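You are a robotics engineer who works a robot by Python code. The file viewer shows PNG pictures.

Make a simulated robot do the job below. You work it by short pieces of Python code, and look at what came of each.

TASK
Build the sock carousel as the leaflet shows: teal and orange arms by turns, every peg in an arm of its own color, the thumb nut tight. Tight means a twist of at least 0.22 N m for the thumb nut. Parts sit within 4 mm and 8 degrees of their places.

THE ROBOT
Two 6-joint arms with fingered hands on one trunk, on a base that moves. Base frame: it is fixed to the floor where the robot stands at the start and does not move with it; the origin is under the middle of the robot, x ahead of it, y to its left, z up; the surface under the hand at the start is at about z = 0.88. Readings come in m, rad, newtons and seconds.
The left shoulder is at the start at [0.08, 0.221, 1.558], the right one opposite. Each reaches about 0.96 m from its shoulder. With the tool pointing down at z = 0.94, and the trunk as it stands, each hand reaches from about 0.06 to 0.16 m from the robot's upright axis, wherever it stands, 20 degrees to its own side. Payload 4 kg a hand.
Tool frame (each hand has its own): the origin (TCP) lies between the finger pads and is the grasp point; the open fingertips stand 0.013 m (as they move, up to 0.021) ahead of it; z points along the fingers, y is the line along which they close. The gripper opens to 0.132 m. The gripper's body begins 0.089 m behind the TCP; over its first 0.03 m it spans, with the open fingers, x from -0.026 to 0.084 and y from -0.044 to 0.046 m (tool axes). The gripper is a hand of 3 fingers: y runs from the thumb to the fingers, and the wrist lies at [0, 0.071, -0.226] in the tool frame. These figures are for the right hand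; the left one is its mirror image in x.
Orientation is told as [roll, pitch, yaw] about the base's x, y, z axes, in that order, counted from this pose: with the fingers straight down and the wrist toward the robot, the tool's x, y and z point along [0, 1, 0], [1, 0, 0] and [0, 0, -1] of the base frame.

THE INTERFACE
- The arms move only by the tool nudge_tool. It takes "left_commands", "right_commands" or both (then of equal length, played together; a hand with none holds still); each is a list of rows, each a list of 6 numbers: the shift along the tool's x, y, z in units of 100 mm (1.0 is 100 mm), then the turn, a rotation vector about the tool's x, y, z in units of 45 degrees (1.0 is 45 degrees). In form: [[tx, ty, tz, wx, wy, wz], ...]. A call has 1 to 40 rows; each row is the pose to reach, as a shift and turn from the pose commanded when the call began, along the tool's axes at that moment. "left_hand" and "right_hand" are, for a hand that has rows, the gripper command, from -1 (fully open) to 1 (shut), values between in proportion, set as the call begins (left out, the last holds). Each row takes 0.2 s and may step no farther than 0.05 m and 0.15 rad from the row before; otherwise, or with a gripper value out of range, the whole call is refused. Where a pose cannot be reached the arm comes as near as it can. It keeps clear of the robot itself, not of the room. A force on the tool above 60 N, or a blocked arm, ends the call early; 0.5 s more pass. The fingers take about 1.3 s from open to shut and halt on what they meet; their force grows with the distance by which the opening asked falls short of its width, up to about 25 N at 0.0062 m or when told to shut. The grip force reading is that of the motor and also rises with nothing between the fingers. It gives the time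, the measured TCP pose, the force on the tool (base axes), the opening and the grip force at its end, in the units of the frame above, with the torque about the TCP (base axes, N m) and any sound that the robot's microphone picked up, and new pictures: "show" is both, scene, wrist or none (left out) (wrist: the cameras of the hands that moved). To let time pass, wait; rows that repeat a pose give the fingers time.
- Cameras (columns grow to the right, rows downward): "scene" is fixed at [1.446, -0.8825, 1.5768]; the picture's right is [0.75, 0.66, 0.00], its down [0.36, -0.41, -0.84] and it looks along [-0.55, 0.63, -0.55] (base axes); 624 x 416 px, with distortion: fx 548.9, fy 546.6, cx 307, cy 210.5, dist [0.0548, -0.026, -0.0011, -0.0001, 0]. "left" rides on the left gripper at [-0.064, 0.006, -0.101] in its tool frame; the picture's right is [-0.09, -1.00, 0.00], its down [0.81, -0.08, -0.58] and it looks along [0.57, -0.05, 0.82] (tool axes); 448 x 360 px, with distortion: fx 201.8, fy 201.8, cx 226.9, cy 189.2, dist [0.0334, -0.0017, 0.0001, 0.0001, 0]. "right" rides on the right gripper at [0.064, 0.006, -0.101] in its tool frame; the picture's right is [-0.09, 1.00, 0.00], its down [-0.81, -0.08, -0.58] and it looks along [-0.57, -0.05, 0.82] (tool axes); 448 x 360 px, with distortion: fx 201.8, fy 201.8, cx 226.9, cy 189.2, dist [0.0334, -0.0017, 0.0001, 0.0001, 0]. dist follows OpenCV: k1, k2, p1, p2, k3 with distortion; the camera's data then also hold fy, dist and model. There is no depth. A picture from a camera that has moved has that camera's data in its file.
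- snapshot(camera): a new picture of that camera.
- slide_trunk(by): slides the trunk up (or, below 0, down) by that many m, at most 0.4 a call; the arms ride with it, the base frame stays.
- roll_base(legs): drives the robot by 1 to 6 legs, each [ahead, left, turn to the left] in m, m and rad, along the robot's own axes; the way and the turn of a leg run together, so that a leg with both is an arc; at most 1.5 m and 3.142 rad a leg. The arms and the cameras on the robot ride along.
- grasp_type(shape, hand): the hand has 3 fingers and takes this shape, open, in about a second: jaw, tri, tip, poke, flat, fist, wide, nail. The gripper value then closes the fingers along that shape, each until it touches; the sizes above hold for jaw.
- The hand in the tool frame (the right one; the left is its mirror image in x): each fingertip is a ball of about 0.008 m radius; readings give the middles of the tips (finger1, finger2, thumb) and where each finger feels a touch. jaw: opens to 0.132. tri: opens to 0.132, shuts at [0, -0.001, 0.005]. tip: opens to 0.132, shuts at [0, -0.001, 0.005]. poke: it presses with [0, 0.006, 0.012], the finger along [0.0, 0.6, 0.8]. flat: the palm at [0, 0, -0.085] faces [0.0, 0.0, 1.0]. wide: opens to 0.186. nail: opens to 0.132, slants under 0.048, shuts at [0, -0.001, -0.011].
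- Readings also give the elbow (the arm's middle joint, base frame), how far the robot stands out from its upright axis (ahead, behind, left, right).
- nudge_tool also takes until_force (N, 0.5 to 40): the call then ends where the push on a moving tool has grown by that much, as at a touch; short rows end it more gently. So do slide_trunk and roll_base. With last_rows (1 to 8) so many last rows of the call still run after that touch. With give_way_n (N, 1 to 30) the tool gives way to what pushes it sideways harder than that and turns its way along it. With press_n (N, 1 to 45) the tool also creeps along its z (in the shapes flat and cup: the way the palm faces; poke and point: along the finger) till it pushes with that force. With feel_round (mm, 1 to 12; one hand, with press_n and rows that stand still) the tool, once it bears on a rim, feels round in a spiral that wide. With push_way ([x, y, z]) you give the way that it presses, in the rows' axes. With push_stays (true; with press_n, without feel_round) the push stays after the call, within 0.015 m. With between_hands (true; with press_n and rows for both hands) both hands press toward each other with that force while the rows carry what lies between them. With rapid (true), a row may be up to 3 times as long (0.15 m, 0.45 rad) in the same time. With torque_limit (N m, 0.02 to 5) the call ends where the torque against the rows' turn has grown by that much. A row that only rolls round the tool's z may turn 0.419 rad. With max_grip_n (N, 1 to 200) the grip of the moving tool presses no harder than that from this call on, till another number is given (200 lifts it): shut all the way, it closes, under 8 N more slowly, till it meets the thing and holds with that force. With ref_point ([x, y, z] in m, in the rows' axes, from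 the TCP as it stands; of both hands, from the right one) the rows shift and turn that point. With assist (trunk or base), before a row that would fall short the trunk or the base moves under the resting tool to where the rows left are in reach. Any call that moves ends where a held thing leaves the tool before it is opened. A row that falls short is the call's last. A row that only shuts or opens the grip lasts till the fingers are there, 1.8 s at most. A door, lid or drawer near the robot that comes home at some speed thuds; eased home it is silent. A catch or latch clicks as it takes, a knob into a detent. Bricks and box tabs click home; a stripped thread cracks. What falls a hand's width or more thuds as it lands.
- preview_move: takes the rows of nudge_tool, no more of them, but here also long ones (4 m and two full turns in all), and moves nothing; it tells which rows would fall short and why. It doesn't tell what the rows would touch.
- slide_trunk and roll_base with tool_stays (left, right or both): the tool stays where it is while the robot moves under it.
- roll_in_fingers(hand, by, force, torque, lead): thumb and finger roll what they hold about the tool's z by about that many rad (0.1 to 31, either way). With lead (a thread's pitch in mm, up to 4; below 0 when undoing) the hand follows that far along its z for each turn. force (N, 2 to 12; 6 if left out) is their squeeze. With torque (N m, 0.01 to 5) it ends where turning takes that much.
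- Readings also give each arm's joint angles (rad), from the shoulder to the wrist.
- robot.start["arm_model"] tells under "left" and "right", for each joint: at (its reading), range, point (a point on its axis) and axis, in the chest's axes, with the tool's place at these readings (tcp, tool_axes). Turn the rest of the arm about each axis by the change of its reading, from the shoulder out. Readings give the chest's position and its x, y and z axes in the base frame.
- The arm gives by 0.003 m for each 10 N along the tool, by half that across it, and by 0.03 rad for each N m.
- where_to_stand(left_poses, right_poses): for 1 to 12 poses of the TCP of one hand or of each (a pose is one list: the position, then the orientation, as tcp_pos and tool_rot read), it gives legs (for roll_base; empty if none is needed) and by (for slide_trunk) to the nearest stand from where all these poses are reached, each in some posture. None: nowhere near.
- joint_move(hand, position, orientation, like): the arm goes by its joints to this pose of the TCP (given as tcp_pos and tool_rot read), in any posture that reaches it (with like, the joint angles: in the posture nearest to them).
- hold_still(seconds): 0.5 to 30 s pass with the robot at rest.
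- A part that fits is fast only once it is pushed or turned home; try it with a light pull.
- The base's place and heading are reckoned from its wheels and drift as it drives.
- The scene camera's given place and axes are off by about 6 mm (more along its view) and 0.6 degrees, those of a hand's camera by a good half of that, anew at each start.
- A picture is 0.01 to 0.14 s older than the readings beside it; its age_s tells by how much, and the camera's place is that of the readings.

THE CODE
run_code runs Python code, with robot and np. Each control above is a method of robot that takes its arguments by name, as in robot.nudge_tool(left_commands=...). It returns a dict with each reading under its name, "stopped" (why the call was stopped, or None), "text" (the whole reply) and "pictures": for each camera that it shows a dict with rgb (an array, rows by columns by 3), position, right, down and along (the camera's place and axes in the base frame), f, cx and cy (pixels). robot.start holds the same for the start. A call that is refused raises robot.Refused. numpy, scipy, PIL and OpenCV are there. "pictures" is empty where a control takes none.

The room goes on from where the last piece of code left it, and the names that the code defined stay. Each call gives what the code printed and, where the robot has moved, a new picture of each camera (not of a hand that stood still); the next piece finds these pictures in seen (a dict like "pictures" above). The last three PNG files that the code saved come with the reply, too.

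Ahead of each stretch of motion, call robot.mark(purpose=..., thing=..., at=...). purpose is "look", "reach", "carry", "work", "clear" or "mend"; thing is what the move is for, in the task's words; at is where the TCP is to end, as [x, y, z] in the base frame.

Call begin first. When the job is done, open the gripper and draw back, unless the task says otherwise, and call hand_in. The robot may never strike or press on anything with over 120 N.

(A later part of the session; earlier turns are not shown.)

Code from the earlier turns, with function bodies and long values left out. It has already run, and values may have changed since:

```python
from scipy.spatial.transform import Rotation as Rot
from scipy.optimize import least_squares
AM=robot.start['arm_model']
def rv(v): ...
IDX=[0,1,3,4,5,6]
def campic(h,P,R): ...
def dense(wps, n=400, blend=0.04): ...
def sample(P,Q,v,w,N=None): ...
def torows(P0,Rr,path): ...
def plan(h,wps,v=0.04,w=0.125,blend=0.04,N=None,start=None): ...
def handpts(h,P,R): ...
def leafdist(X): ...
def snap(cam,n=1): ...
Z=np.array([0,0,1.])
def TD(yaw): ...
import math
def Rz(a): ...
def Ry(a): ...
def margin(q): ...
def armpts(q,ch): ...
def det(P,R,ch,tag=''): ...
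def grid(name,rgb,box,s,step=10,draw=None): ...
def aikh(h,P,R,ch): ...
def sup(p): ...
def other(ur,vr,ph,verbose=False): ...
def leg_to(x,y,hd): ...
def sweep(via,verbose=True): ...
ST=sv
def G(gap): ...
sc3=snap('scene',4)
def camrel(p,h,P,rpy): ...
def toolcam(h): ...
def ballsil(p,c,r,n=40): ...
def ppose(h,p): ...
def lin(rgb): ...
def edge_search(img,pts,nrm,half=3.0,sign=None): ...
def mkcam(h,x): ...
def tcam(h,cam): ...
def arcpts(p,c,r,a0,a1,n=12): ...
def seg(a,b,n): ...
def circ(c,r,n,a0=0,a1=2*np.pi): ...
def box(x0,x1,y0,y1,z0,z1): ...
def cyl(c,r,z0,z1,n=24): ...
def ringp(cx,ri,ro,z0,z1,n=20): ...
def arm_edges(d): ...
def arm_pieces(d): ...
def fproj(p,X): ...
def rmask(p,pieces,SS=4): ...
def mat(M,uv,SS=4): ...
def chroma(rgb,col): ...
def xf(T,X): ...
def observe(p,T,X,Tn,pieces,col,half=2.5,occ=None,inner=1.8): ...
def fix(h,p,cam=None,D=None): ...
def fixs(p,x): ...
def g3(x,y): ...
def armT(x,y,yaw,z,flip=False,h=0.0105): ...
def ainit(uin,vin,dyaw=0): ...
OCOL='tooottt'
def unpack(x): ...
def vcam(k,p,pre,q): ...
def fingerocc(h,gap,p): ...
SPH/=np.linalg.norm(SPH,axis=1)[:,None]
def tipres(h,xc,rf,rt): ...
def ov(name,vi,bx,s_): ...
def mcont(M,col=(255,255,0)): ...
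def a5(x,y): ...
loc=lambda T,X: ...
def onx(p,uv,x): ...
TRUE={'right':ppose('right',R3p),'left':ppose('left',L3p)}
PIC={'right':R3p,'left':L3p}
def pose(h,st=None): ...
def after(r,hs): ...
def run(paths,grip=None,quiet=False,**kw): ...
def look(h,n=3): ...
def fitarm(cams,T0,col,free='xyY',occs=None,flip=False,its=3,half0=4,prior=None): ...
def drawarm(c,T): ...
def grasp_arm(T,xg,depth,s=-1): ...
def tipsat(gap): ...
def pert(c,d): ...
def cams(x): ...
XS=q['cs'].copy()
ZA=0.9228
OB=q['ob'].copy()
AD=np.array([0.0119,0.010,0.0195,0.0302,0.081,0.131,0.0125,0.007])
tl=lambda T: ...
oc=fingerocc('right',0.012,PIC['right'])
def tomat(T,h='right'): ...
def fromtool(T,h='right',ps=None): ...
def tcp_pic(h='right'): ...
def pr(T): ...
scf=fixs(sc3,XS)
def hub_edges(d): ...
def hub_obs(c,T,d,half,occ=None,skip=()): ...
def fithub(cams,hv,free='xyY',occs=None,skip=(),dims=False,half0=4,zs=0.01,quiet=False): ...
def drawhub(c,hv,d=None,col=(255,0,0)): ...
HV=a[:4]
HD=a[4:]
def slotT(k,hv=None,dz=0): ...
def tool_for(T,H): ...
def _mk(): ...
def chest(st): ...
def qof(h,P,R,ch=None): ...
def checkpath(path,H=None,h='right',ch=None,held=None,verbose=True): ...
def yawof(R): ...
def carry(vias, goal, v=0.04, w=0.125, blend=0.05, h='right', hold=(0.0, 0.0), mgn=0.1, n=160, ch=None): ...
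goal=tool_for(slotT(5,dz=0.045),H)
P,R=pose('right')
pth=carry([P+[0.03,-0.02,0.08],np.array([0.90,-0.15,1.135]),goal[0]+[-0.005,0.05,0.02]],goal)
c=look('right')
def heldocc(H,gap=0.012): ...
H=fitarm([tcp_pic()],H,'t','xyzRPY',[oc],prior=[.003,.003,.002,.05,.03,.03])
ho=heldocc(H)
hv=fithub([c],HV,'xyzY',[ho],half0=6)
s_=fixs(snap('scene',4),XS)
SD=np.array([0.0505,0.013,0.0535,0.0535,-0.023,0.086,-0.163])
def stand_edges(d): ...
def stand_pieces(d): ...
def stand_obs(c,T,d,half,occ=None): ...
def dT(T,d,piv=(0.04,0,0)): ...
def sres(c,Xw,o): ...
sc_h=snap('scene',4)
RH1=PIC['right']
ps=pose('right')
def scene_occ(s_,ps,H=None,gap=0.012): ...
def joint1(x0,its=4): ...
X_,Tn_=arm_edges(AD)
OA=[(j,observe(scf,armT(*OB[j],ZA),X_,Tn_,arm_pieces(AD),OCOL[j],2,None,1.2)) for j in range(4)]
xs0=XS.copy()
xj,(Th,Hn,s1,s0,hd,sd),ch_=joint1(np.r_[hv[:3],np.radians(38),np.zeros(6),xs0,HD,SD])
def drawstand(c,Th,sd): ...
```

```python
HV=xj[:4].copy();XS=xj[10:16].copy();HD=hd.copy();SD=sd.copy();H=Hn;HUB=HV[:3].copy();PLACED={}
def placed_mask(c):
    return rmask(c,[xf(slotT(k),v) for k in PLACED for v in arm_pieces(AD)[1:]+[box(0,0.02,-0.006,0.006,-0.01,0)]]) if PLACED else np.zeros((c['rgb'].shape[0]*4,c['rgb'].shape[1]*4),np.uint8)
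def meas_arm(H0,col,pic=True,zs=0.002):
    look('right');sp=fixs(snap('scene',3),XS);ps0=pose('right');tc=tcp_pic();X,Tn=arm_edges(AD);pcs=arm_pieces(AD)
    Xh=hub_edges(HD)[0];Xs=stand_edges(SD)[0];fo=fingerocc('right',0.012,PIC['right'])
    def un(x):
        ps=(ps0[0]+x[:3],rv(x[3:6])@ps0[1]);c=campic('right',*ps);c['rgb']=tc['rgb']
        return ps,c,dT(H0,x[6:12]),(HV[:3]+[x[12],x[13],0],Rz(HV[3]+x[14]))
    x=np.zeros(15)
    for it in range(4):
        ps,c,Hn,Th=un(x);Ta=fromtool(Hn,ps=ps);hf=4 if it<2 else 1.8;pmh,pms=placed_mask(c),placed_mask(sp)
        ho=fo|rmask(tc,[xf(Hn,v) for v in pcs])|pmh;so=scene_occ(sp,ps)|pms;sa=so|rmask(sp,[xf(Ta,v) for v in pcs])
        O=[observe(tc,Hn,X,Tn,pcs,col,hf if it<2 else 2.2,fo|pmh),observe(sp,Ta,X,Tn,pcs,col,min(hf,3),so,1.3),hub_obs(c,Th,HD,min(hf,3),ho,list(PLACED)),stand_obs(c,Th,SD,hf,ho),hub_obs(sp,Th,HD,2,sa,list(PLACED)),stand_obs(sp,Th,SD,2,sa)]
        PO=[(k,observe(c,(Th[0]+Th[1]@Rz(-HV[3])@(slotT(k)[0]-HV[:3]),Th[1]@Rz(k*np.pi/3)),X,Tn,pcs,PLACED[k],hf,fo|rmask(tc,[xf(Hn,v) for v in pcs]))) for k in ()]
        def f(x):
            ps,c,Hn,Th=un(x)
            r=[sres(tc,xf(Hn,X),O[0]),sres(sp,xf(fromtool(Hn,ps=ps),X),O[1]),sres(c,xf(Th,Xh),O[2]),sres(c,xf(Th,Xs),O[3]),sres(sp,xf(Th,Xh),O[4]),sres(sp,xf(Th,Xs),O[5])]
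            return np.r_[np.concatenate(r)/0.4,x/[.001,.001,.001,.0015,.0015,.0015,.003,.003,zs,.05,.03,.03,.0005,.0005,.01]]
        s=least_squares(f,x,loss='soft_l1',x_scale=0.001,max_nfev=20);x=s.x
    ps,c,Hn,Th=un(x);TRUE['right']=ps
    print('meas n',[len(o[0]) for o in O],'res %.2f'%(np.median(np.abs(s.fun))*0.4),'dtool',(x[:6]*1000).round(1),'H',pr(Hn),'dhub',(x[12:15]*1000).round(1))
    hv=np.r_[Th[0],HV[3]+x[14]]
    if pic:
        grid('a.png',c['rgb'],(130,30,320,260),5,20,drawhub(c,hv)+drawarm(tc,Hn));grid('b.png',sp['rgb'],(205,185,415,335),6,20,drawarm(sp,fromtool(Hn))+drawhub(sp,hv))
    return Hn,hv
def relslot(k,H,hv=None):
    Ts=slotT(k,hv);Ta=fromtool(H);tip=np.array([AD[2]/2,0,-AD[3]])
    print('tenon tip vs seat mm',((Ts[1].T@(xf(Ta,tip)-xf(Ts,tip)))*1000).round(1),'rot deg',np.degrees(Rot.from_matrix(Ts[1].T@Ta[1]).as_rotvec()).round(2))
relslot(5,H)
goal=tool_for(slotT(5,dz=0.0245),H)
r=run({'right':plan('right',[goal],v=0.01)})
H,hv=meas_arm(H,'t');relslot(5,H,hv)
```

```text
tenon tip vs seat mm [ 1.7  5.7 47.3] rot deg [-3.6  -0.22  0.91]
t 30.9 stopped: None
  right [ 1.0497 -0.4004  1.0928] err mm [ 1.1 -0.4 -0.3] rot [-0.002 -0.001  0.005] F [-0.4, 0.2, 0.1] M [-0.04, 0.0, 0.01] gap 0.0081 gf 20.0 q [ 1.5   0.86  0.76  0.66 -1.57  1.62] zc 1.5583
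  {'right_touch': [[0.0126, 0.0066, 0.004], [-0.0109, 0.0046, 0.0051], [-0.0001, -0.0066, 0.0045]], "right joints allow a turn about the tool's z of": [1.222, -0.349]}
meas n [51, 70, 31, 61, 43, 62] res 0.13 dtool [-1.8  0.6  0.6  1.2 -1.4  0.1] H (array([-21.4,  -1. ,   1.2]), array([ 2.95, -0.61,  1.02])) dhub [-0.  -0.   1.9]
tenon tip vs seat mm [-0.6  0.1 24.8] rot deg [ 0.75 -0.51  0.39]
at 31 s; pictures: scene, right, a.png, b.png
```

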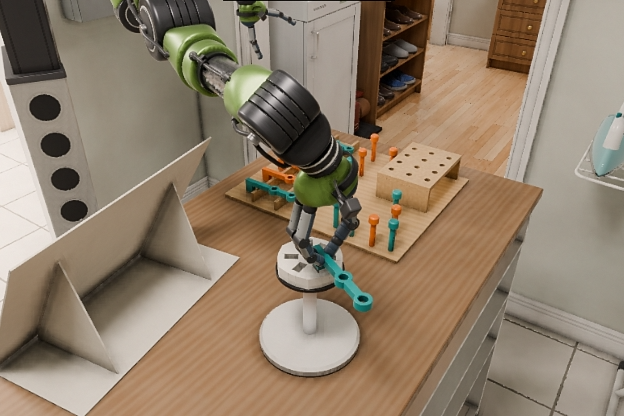

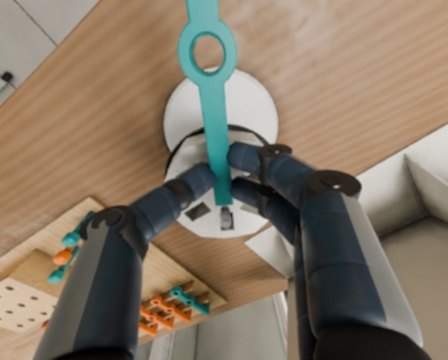

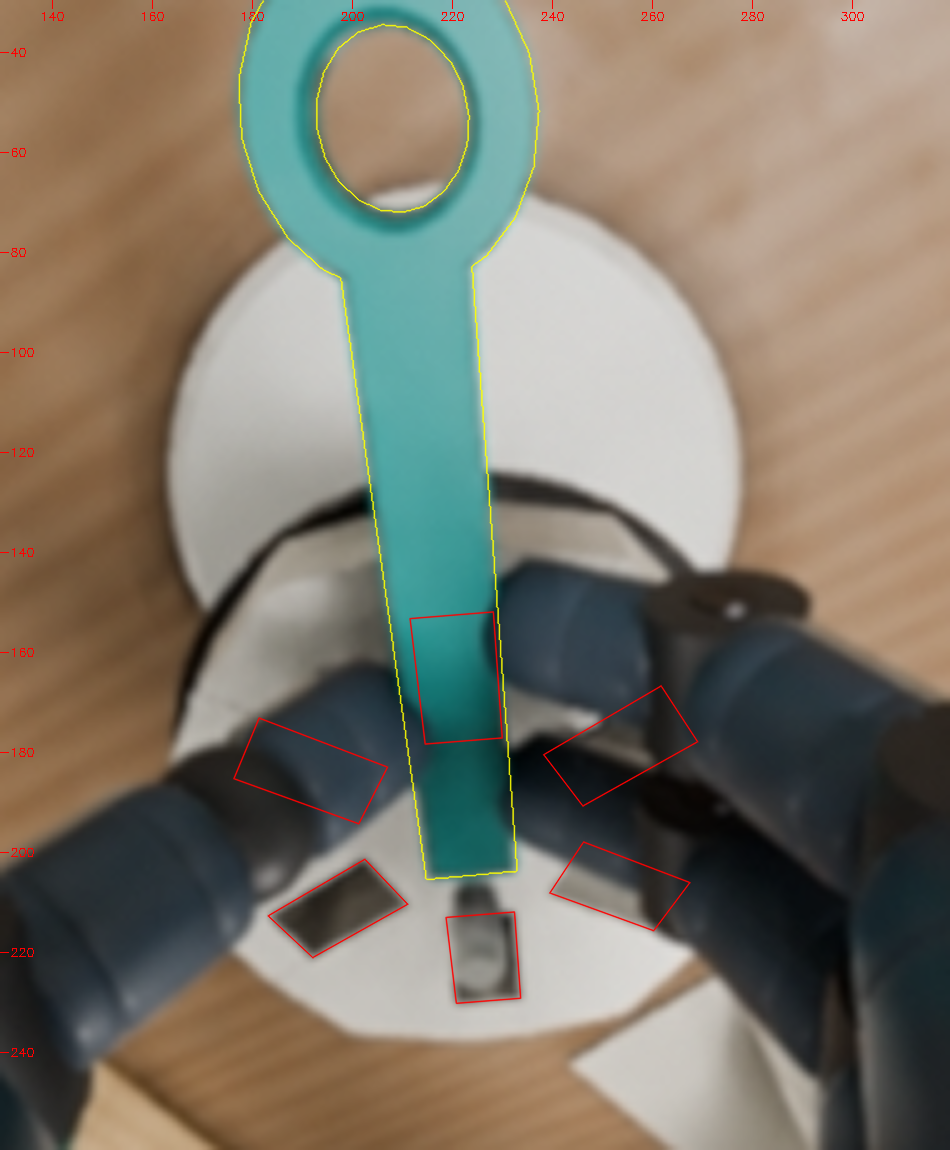

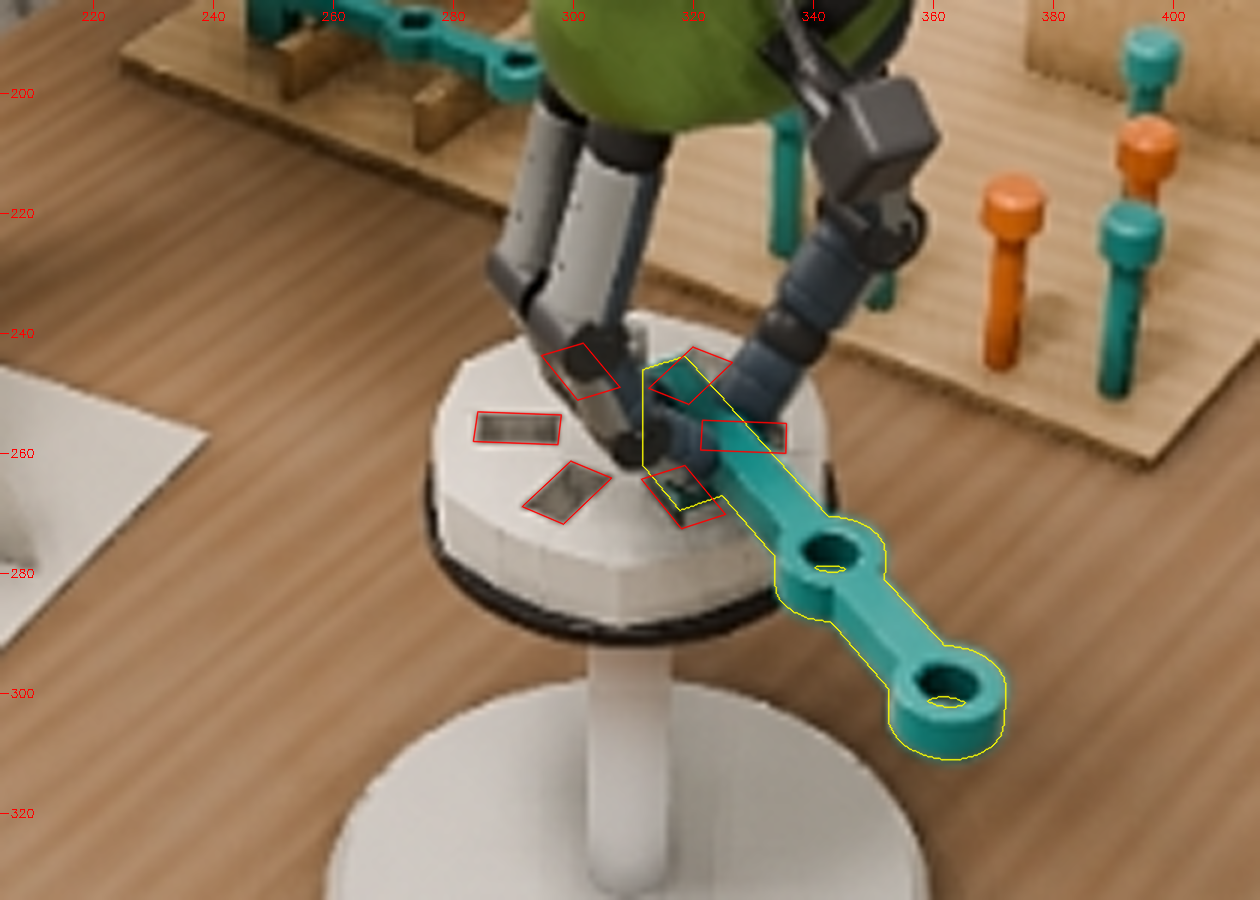

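```python
robot.mark(purpose='work',thing='teal arm',at=list(tool_for(slotT(5,hv),H)[0]))
pth=[tool_for(slotT(5,hv,dz),H) for dz in(0.023,0.021,0.019,0.016,0.012,0.008,0.004,0.001,-0.001)]
r=run({'right':pth},until_force=6)
H2,hv2=meas_arm(H,'t');relslot(5,H2,hv2)
```

```text
t 33.6 stopped: stopped in row 9 (right hand): the force on the tool changed by as much as was asked; the commanded pose now lies on the row's line, as far along as the tool got
  right [ 1.0488 -0.4006  1.0704] err mm [ 0.  -0.6  2.9] rot [ 0.004 -0.    -0.003] F [-2.5, 0.9, 1.2] M [0.03, 0.0, -0.03] gap 0.0082 gf 19.9 q [ 1.5   0.89  0.64  0.65 -1.5   1.58] zc 1.5588
  {'right_touch': [[0.0119, 0.0056, 0.004], [-0.011, 0.0048, 0.005], [-0.0003, -0.0076, 0.0051]], "right joints allow a turn about the tool's z of": [1.222, -0.175], 'stopped in row 9 (right hand)': "the force on the tool changed by as much as was asked; the commanded pose now lies on the row's line, as far along as the tool got"}
meas n [50, 68, 48, 55, 23, 46] res 0.11 dtool [ 0.1  0.6  0.5  1.8 -0.7 -0.1] H (array([-21.5,  -0.4,   0.8]), array([ 2.78, -1.48,  0.83])) dhub [-0.  -0.  -1.8]
tenon tip vs seat mm [-0.4 -0.2  2.7] rot deg [0.13 0.95 0.21]
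at 34 s; pictures: scene, right, a.png, b.png
```

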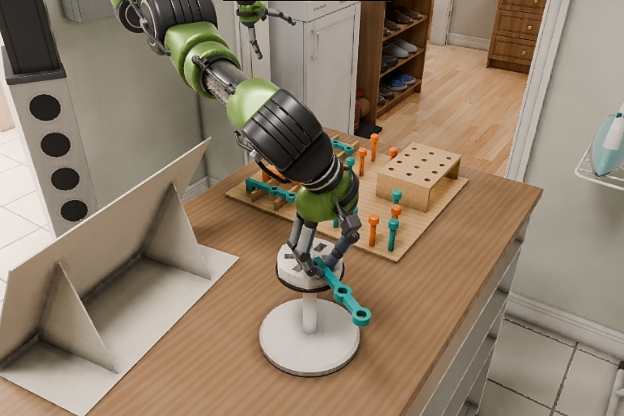

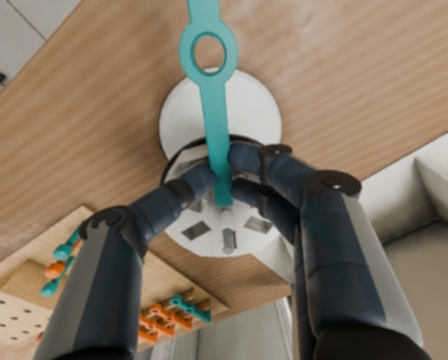

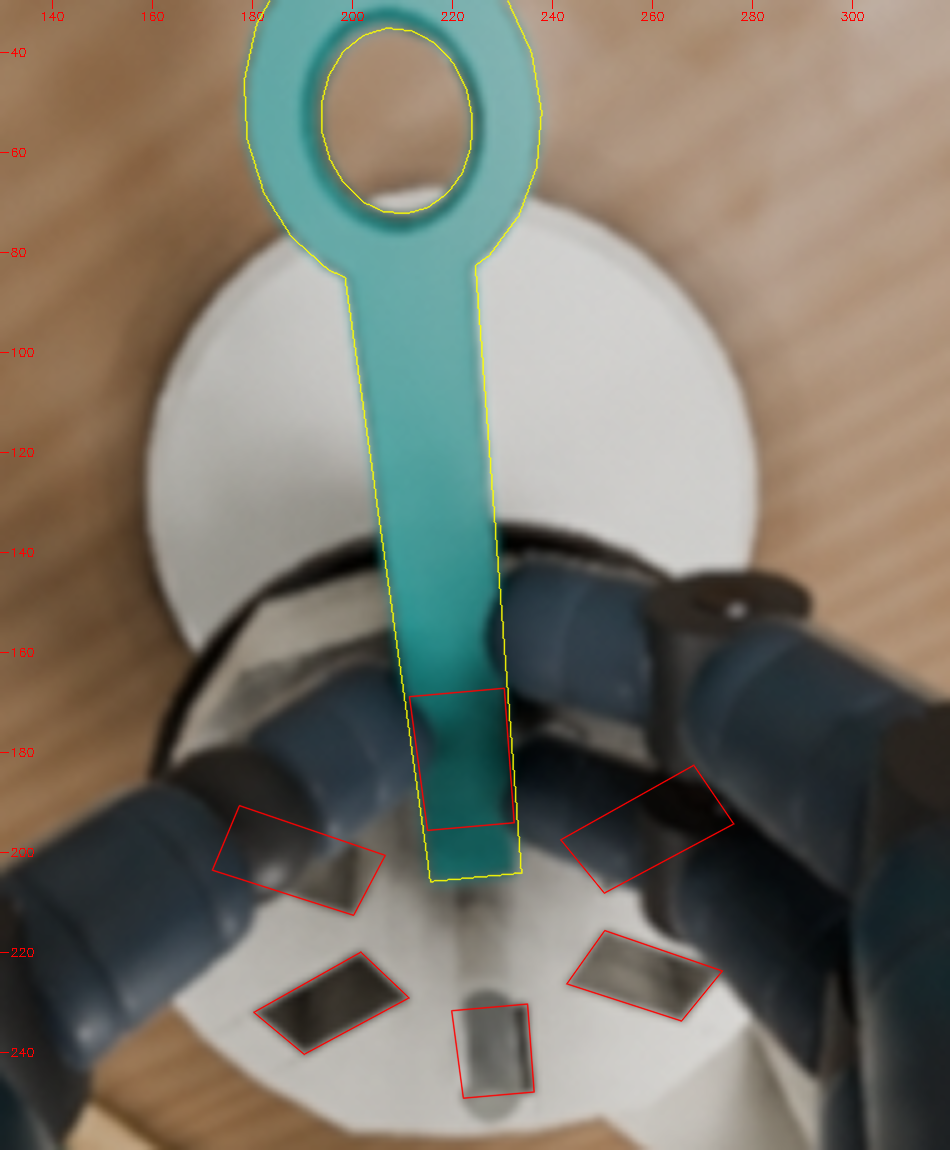

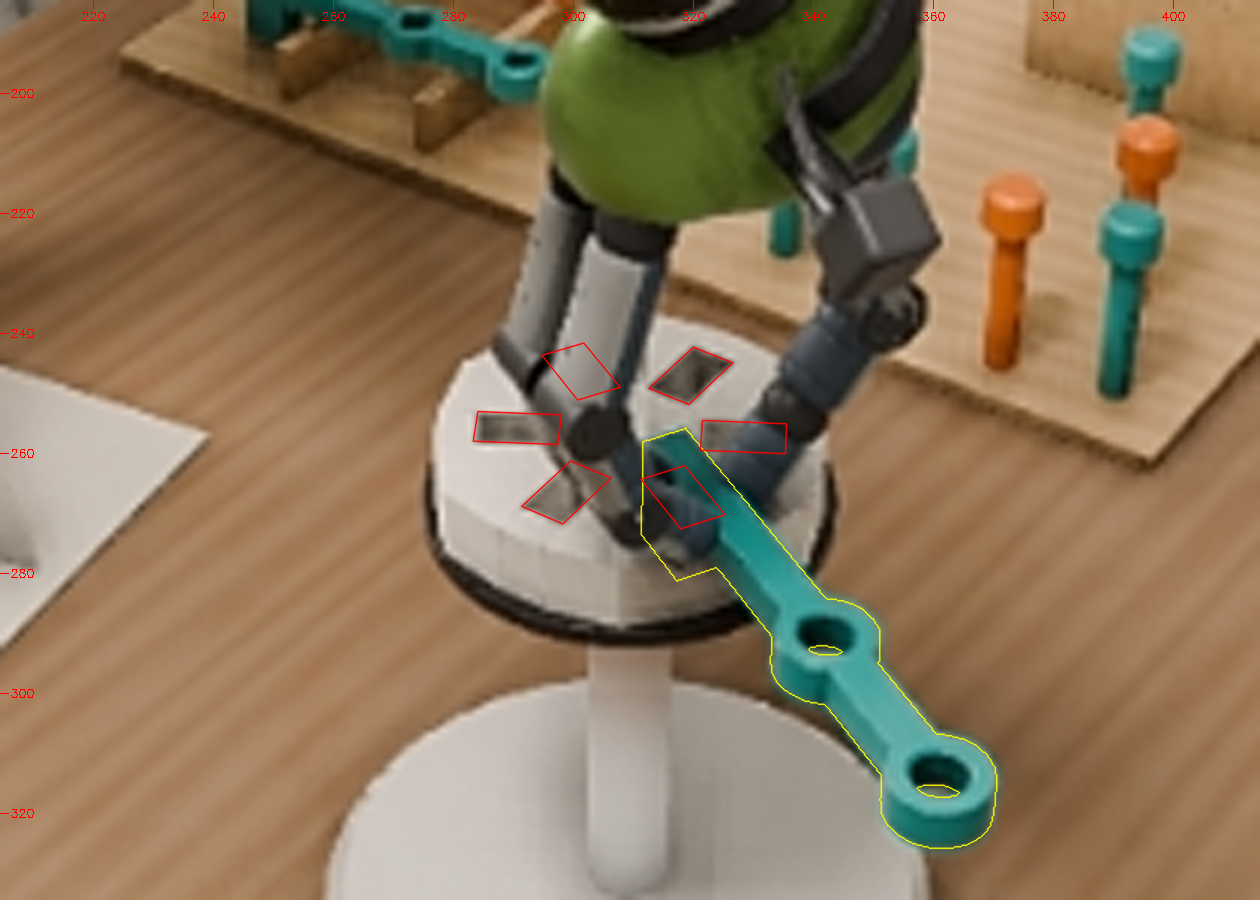

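```python
P,R=pose('right')
robot.mark(purpose='clear',thing='teal arm',at=list(P+Z*0.013))
r=run({'right':[(P+Z*0.0003,R),(P+Z*0.0003,R),(P+Z*0.001,R),(P+Z*0.007,R),(P+Z*0.013,R)]},grip={'right':G(0.018)})
H3,hv3=meas_arm(tomat(slotT(5,dz=0.001)),'t',zs=0.004);relslot(5,H3,hv3)
```

```text
t 35.8 stopped: None
  right [ 1.047  -0.4004  1.0825] err mm [-1.9 -0.5 -1.3] rot [-0.003 -0.002  0.001] F [-0.4, -0.2, -0.3] M [0.0, 0.03, -0.01] gap 0.0168 gf 0.1 q [ 1.5   0.87  0.72  0.65 -1.54  1.61] zc 1.5586
  {"right joints allow a turn about the tool's z of": [1.222, -0.175]}
meas n [50, 65, 38, 59, 41, 44] res 0.13 dtool [ 0.4  0.8 -0.3  1.1  0.6  0.5] H (array([-19.9,  -1. ,  12.2]), array([ 4.35, -2.83,  1.06])) dhub [ 0.  -0.1  1.3]
tenon tip vs seat mm [-0.9  0.3  2.4] rot deg [ 1.61  2.15 -0.11]
at 36 s; pictures: scene, right, a.png, b.png
```

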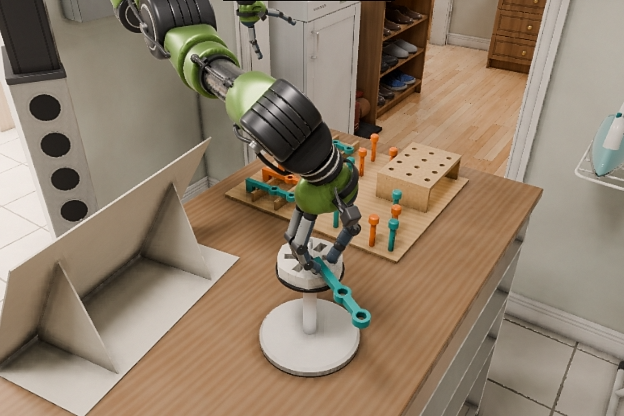

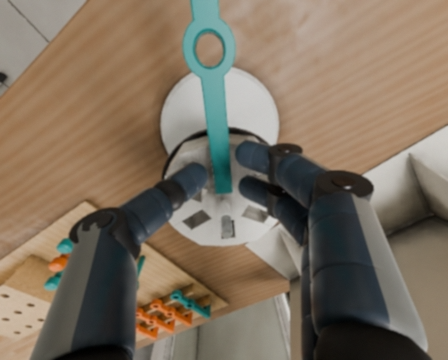

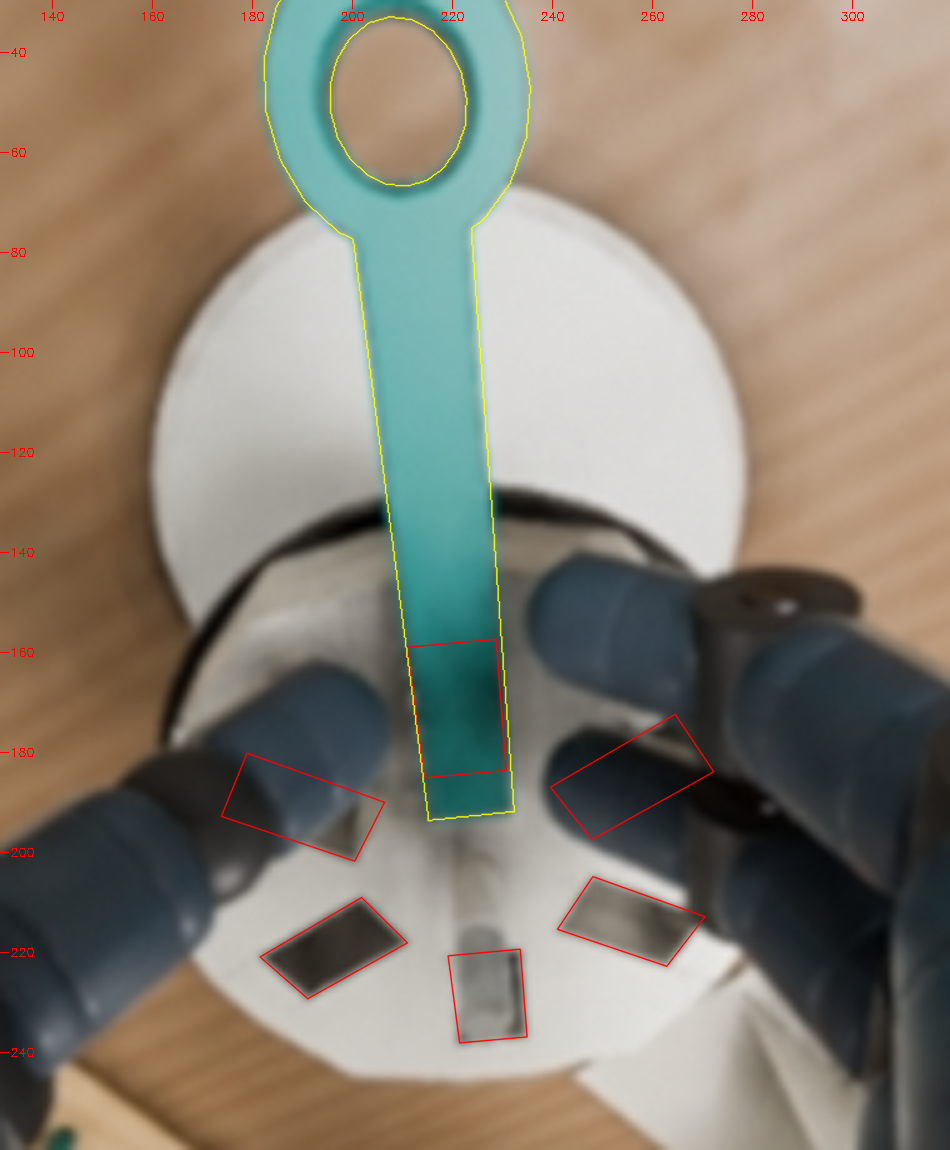

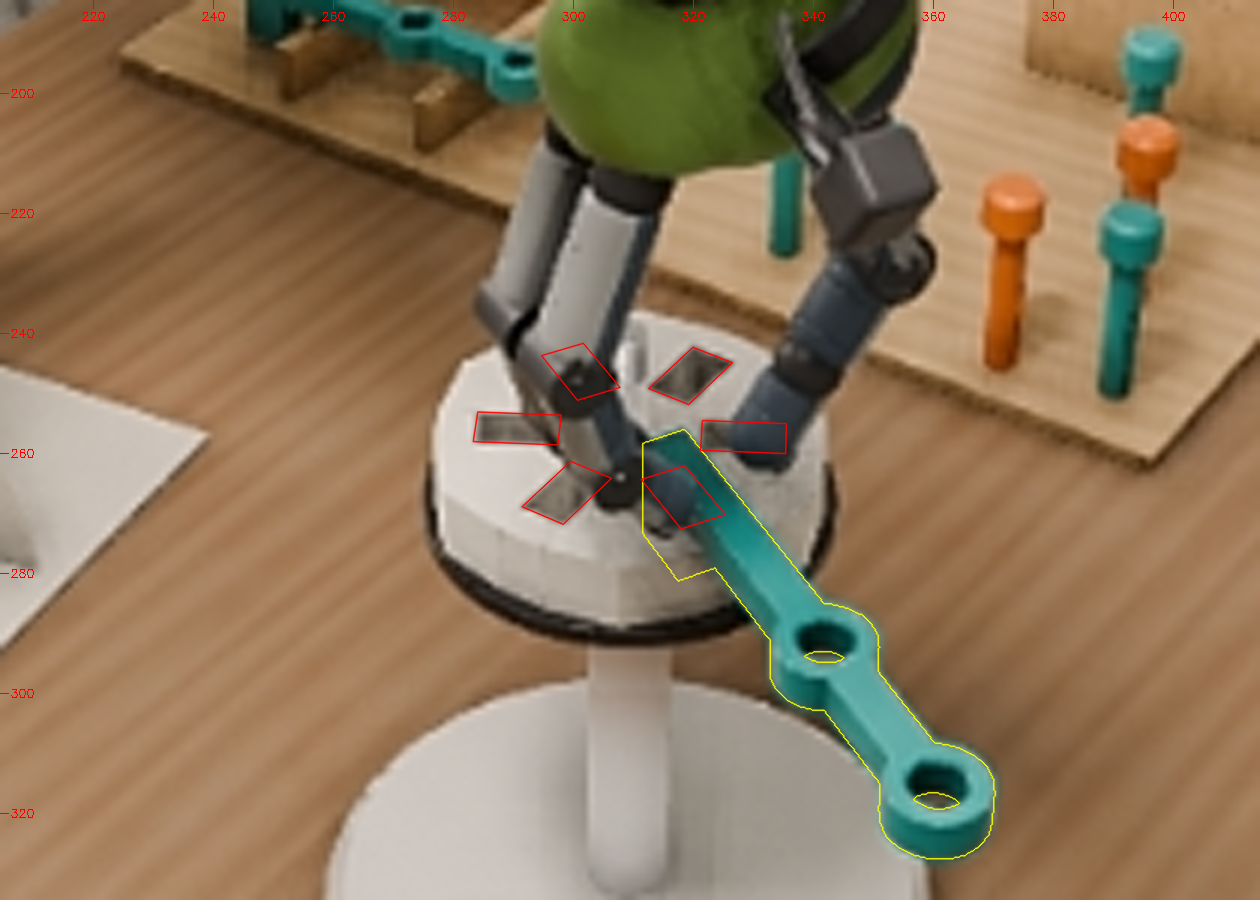

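```python
def press_pose(k,hv,R,dz,x=0.015):
    Ts=slotT(k,hv);return xf(Ts,np.array([x,0,0]))+Z*(0.0128+dz)+R@[0,0.0005,0],R
P,R=pose('right');Rv=TD(yawof(R))
robot.mark(purpose='work',thing='teal arm',at=list(press_pose(5,hv3,Rv,0)[0]))
r=run({'right':[(P+Z*0.004,R),press_pose(5,hv3,Rv,0.008),press_pose(5,hv3,Rv,0.008)]},grip={'right':G(0.001)})
r=run({'right':[press_pose(5,hv3,Rv,dz) for dz in(0.005,0.002,0,-0.002,-0.004,-0.006)]},until_force=12)
print([l for l in r['text'].split('\n') if 'right_f' in l or 'sound' in l or 'heard' in l or 'click' in l])
H3,hv3=meas_arm(tomat(slotT(5,dz=0.0)),'t',zs=0.004);relslot(5,H3,hv3)
```

```text
t 37.0 stopped: None
  right [ 1.0429 -0.3966  1.0875] err mm [ 0.1  0.9 -0.3] rot [-0.003  0.003 -0.002] F [-0.2, -0.7, -0.1] M [-0.02, -0.01, 0.03] gap 0.0 gf 18.9 q [ 1.51  0.86  0.75  0.7  -1.57  1.62] zc 1.5586
  {"right joints allow a turn about the tool's z of": [1.222, -0.349]}
t 38.6 stopped: None
  right [ 1.0434 -0.3994  1.0809] err mm [ 0.6 -1.8  7.1] rot [-0.003  0.    -0.   ] F [-1.1, 0.3, 10.0] M [0.01, 0.02, -0.01] gap 0.0 gf 20.0 q [ 1.51  0.87  0.69  0.7  -1.54  1.59] zc 1.5594
  {"right joints allow a turn about the tool's z of": [1.222, -0.175]}
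['right_ft_force: [-1.1, 0.3, 10.0]', 'right_finger_gap: 0.0', 'right_fingertips: [[0.0116, 0.003, 0.0039], [-0.0123, 0.0004, 0.0036], [-0.0006, -0.0016, 0.002]]']
meas n [54, 67, 26, 58, 21, 48] res 0.12 dtool [-0.   0.1 -0.1  1.1 -1.  -0.1] H (array([-16.5,  -2. ,  13.8]), array([1.69, 0.4 , 1.08])) dhub [-0.1  0.   1.7]
tenon tip vs seat mm [0.  0.5 0.1] rot deg [ 1.59 -0.48 -0.13]
at 39 s; pictures: scene, right, a.png, b.png
```

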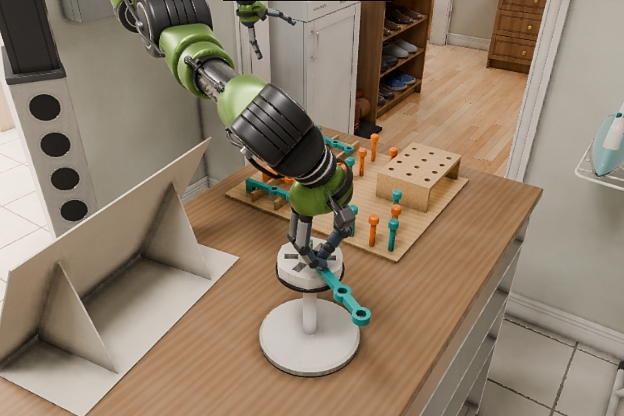

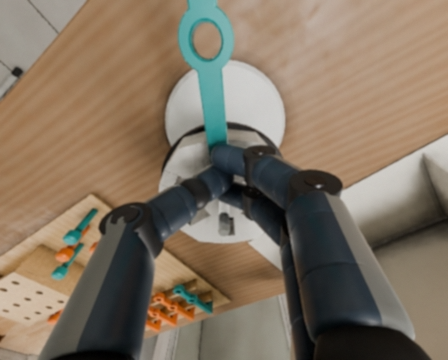

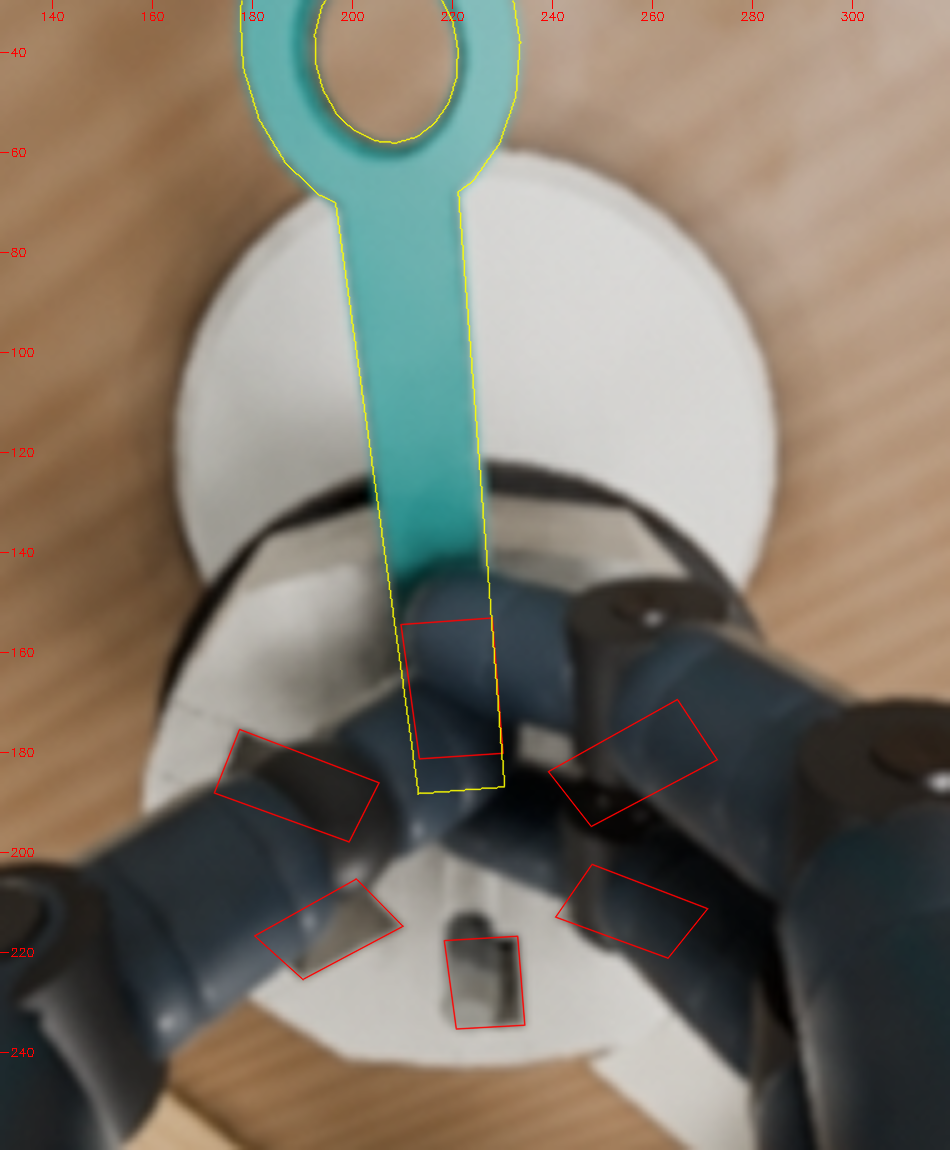

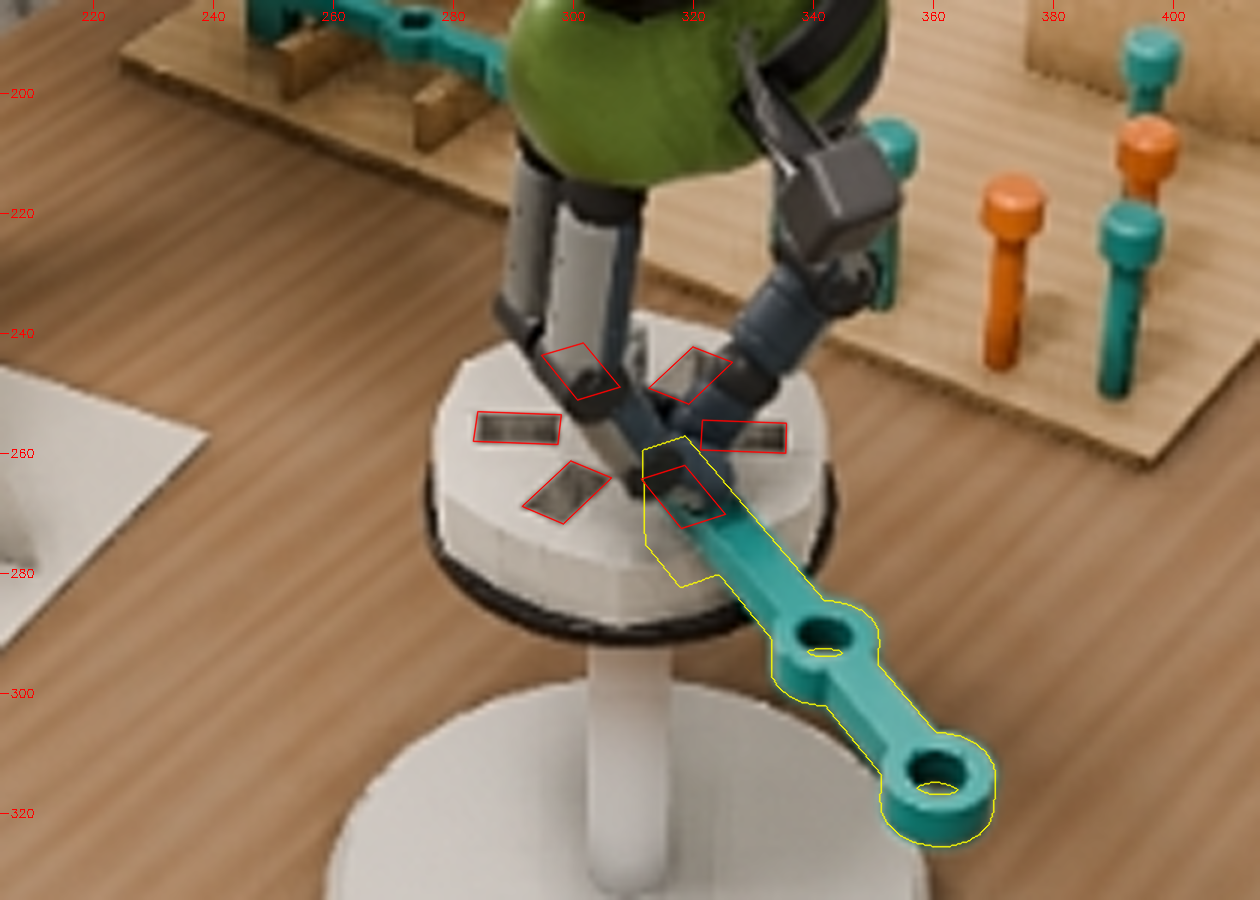

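```python
PLACED[5]='t'
def hover_pick(j,xg,s=-1,tau=0,name='teal arm',vias=None):
    T=armT(*OB[j],ZA);Pg,Rg=grasp_arm(T,xg,0.0035,s);Rg=Rg@Ry(tau);P,R=pose('right')
    pth=carry(vias or [P+Z*0.05,np.array([0.88,-0.20,1.12]),Pg+[0.03,-0.01,0.13]],(Pg+Z*0.03,Rg),hold=(0.03,0.02))
    ok=checkpath(pth);return T,pth,ok,Pg
def fit_pick(j,T):
    c=look('right');oc=fingerocc('right',0.02,PIC['right']);T=fitarm([c],T,OCOL[j],'xyzY',[oc],prior=[.01,.01,.001,1,1,.1],half0=6)
    grid('a.png',c['rgb'],(100,0,400,260),3,20,drawarm(c,T));return T
T,pth,ok,Pg=hover_pick(0,0.018)
print(np.array([p[0] for p in pth]))
assert ok
robot.mark(purpose='reach',thing='teal arm',at=list(Pg))
r=run({'right':pth},grip={'right':G(0.022)})
T=fit_pick(0,T)
sp=fixs(snap('scene',3),XS);T5s=fitarm([sp],slotT(5),'t','zPY');grid('b.png',sp['rgb'],(260,225,400,335),8,20,drawarm(sp,slotT(5)))
```

```text
turn 28 deg, lean max 0
rows 18 margin 0.10 D 0.695 leaf(hand) 0.085 leaf(arm) 0.139 elbowz 1.18 dq 0.21 q end [ 0.94 -0.43  2.04  0.7  -1.53  1.69]
[[ 1.043  -0.3988  1.0966]
 [ 1.0332 -0.3869  1.1232]
 [ 1.0086 -0.357   1.1285]
 [ 0.9835 -0.3263  1.1268]
 [ 0.9584 -0.2956  1.1252]
 [ 0.9332 -0.265   1.1235]
 [ 0.9081 -0.2343  1.1219]
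 [ 0.8792 -0.2075  1.1181]
 [ 0.8443 -0.1907  1.1102]
 [ 0.8073 -0.1809  1.1   ]
 [ 0.7702 -0.1711  1.0898]
 [ 0.733  -0.1614  1.0797]
 [ 0.6959 -0.1516  1.0695]
 [ 0.6598 -0.142   1.0566]
 [ 0.6332 -0.1346  1.0288]
 [ 0.6202 -0.1304  0.9916]
 [ 0.6126 -0.1278  0.9664]
 [ 0.6088 -0.1266  0.9538]]
t 43.4 stopped: None
  right [ 0.6102 -0.1261  0.9488] err mm [ 1.4  0.5 -5. ] rot [0.    0.002 0.   ] F [0.0, 0.4, 0.5] M [0.0, 0.01, 0.0] gap 0.0217 gf 0.1 q [ 0.94 -0.42  2.03  0.7  -1.52  1.69] zc 1.5593
  {"right joints allow a turn about the tool's z of": [0.0, -0.698]}
fitarm {'x': 0.8, 'y': -0.6, 'z': 1.5, 'Y': -3.2} n [84] res 0.19
fitarm {'z': 0.5, 'P': 37.1, 'Y': -3.1} n [78] res 0.23
at 43 s; pictures: scene, right, a.png, b.png
```

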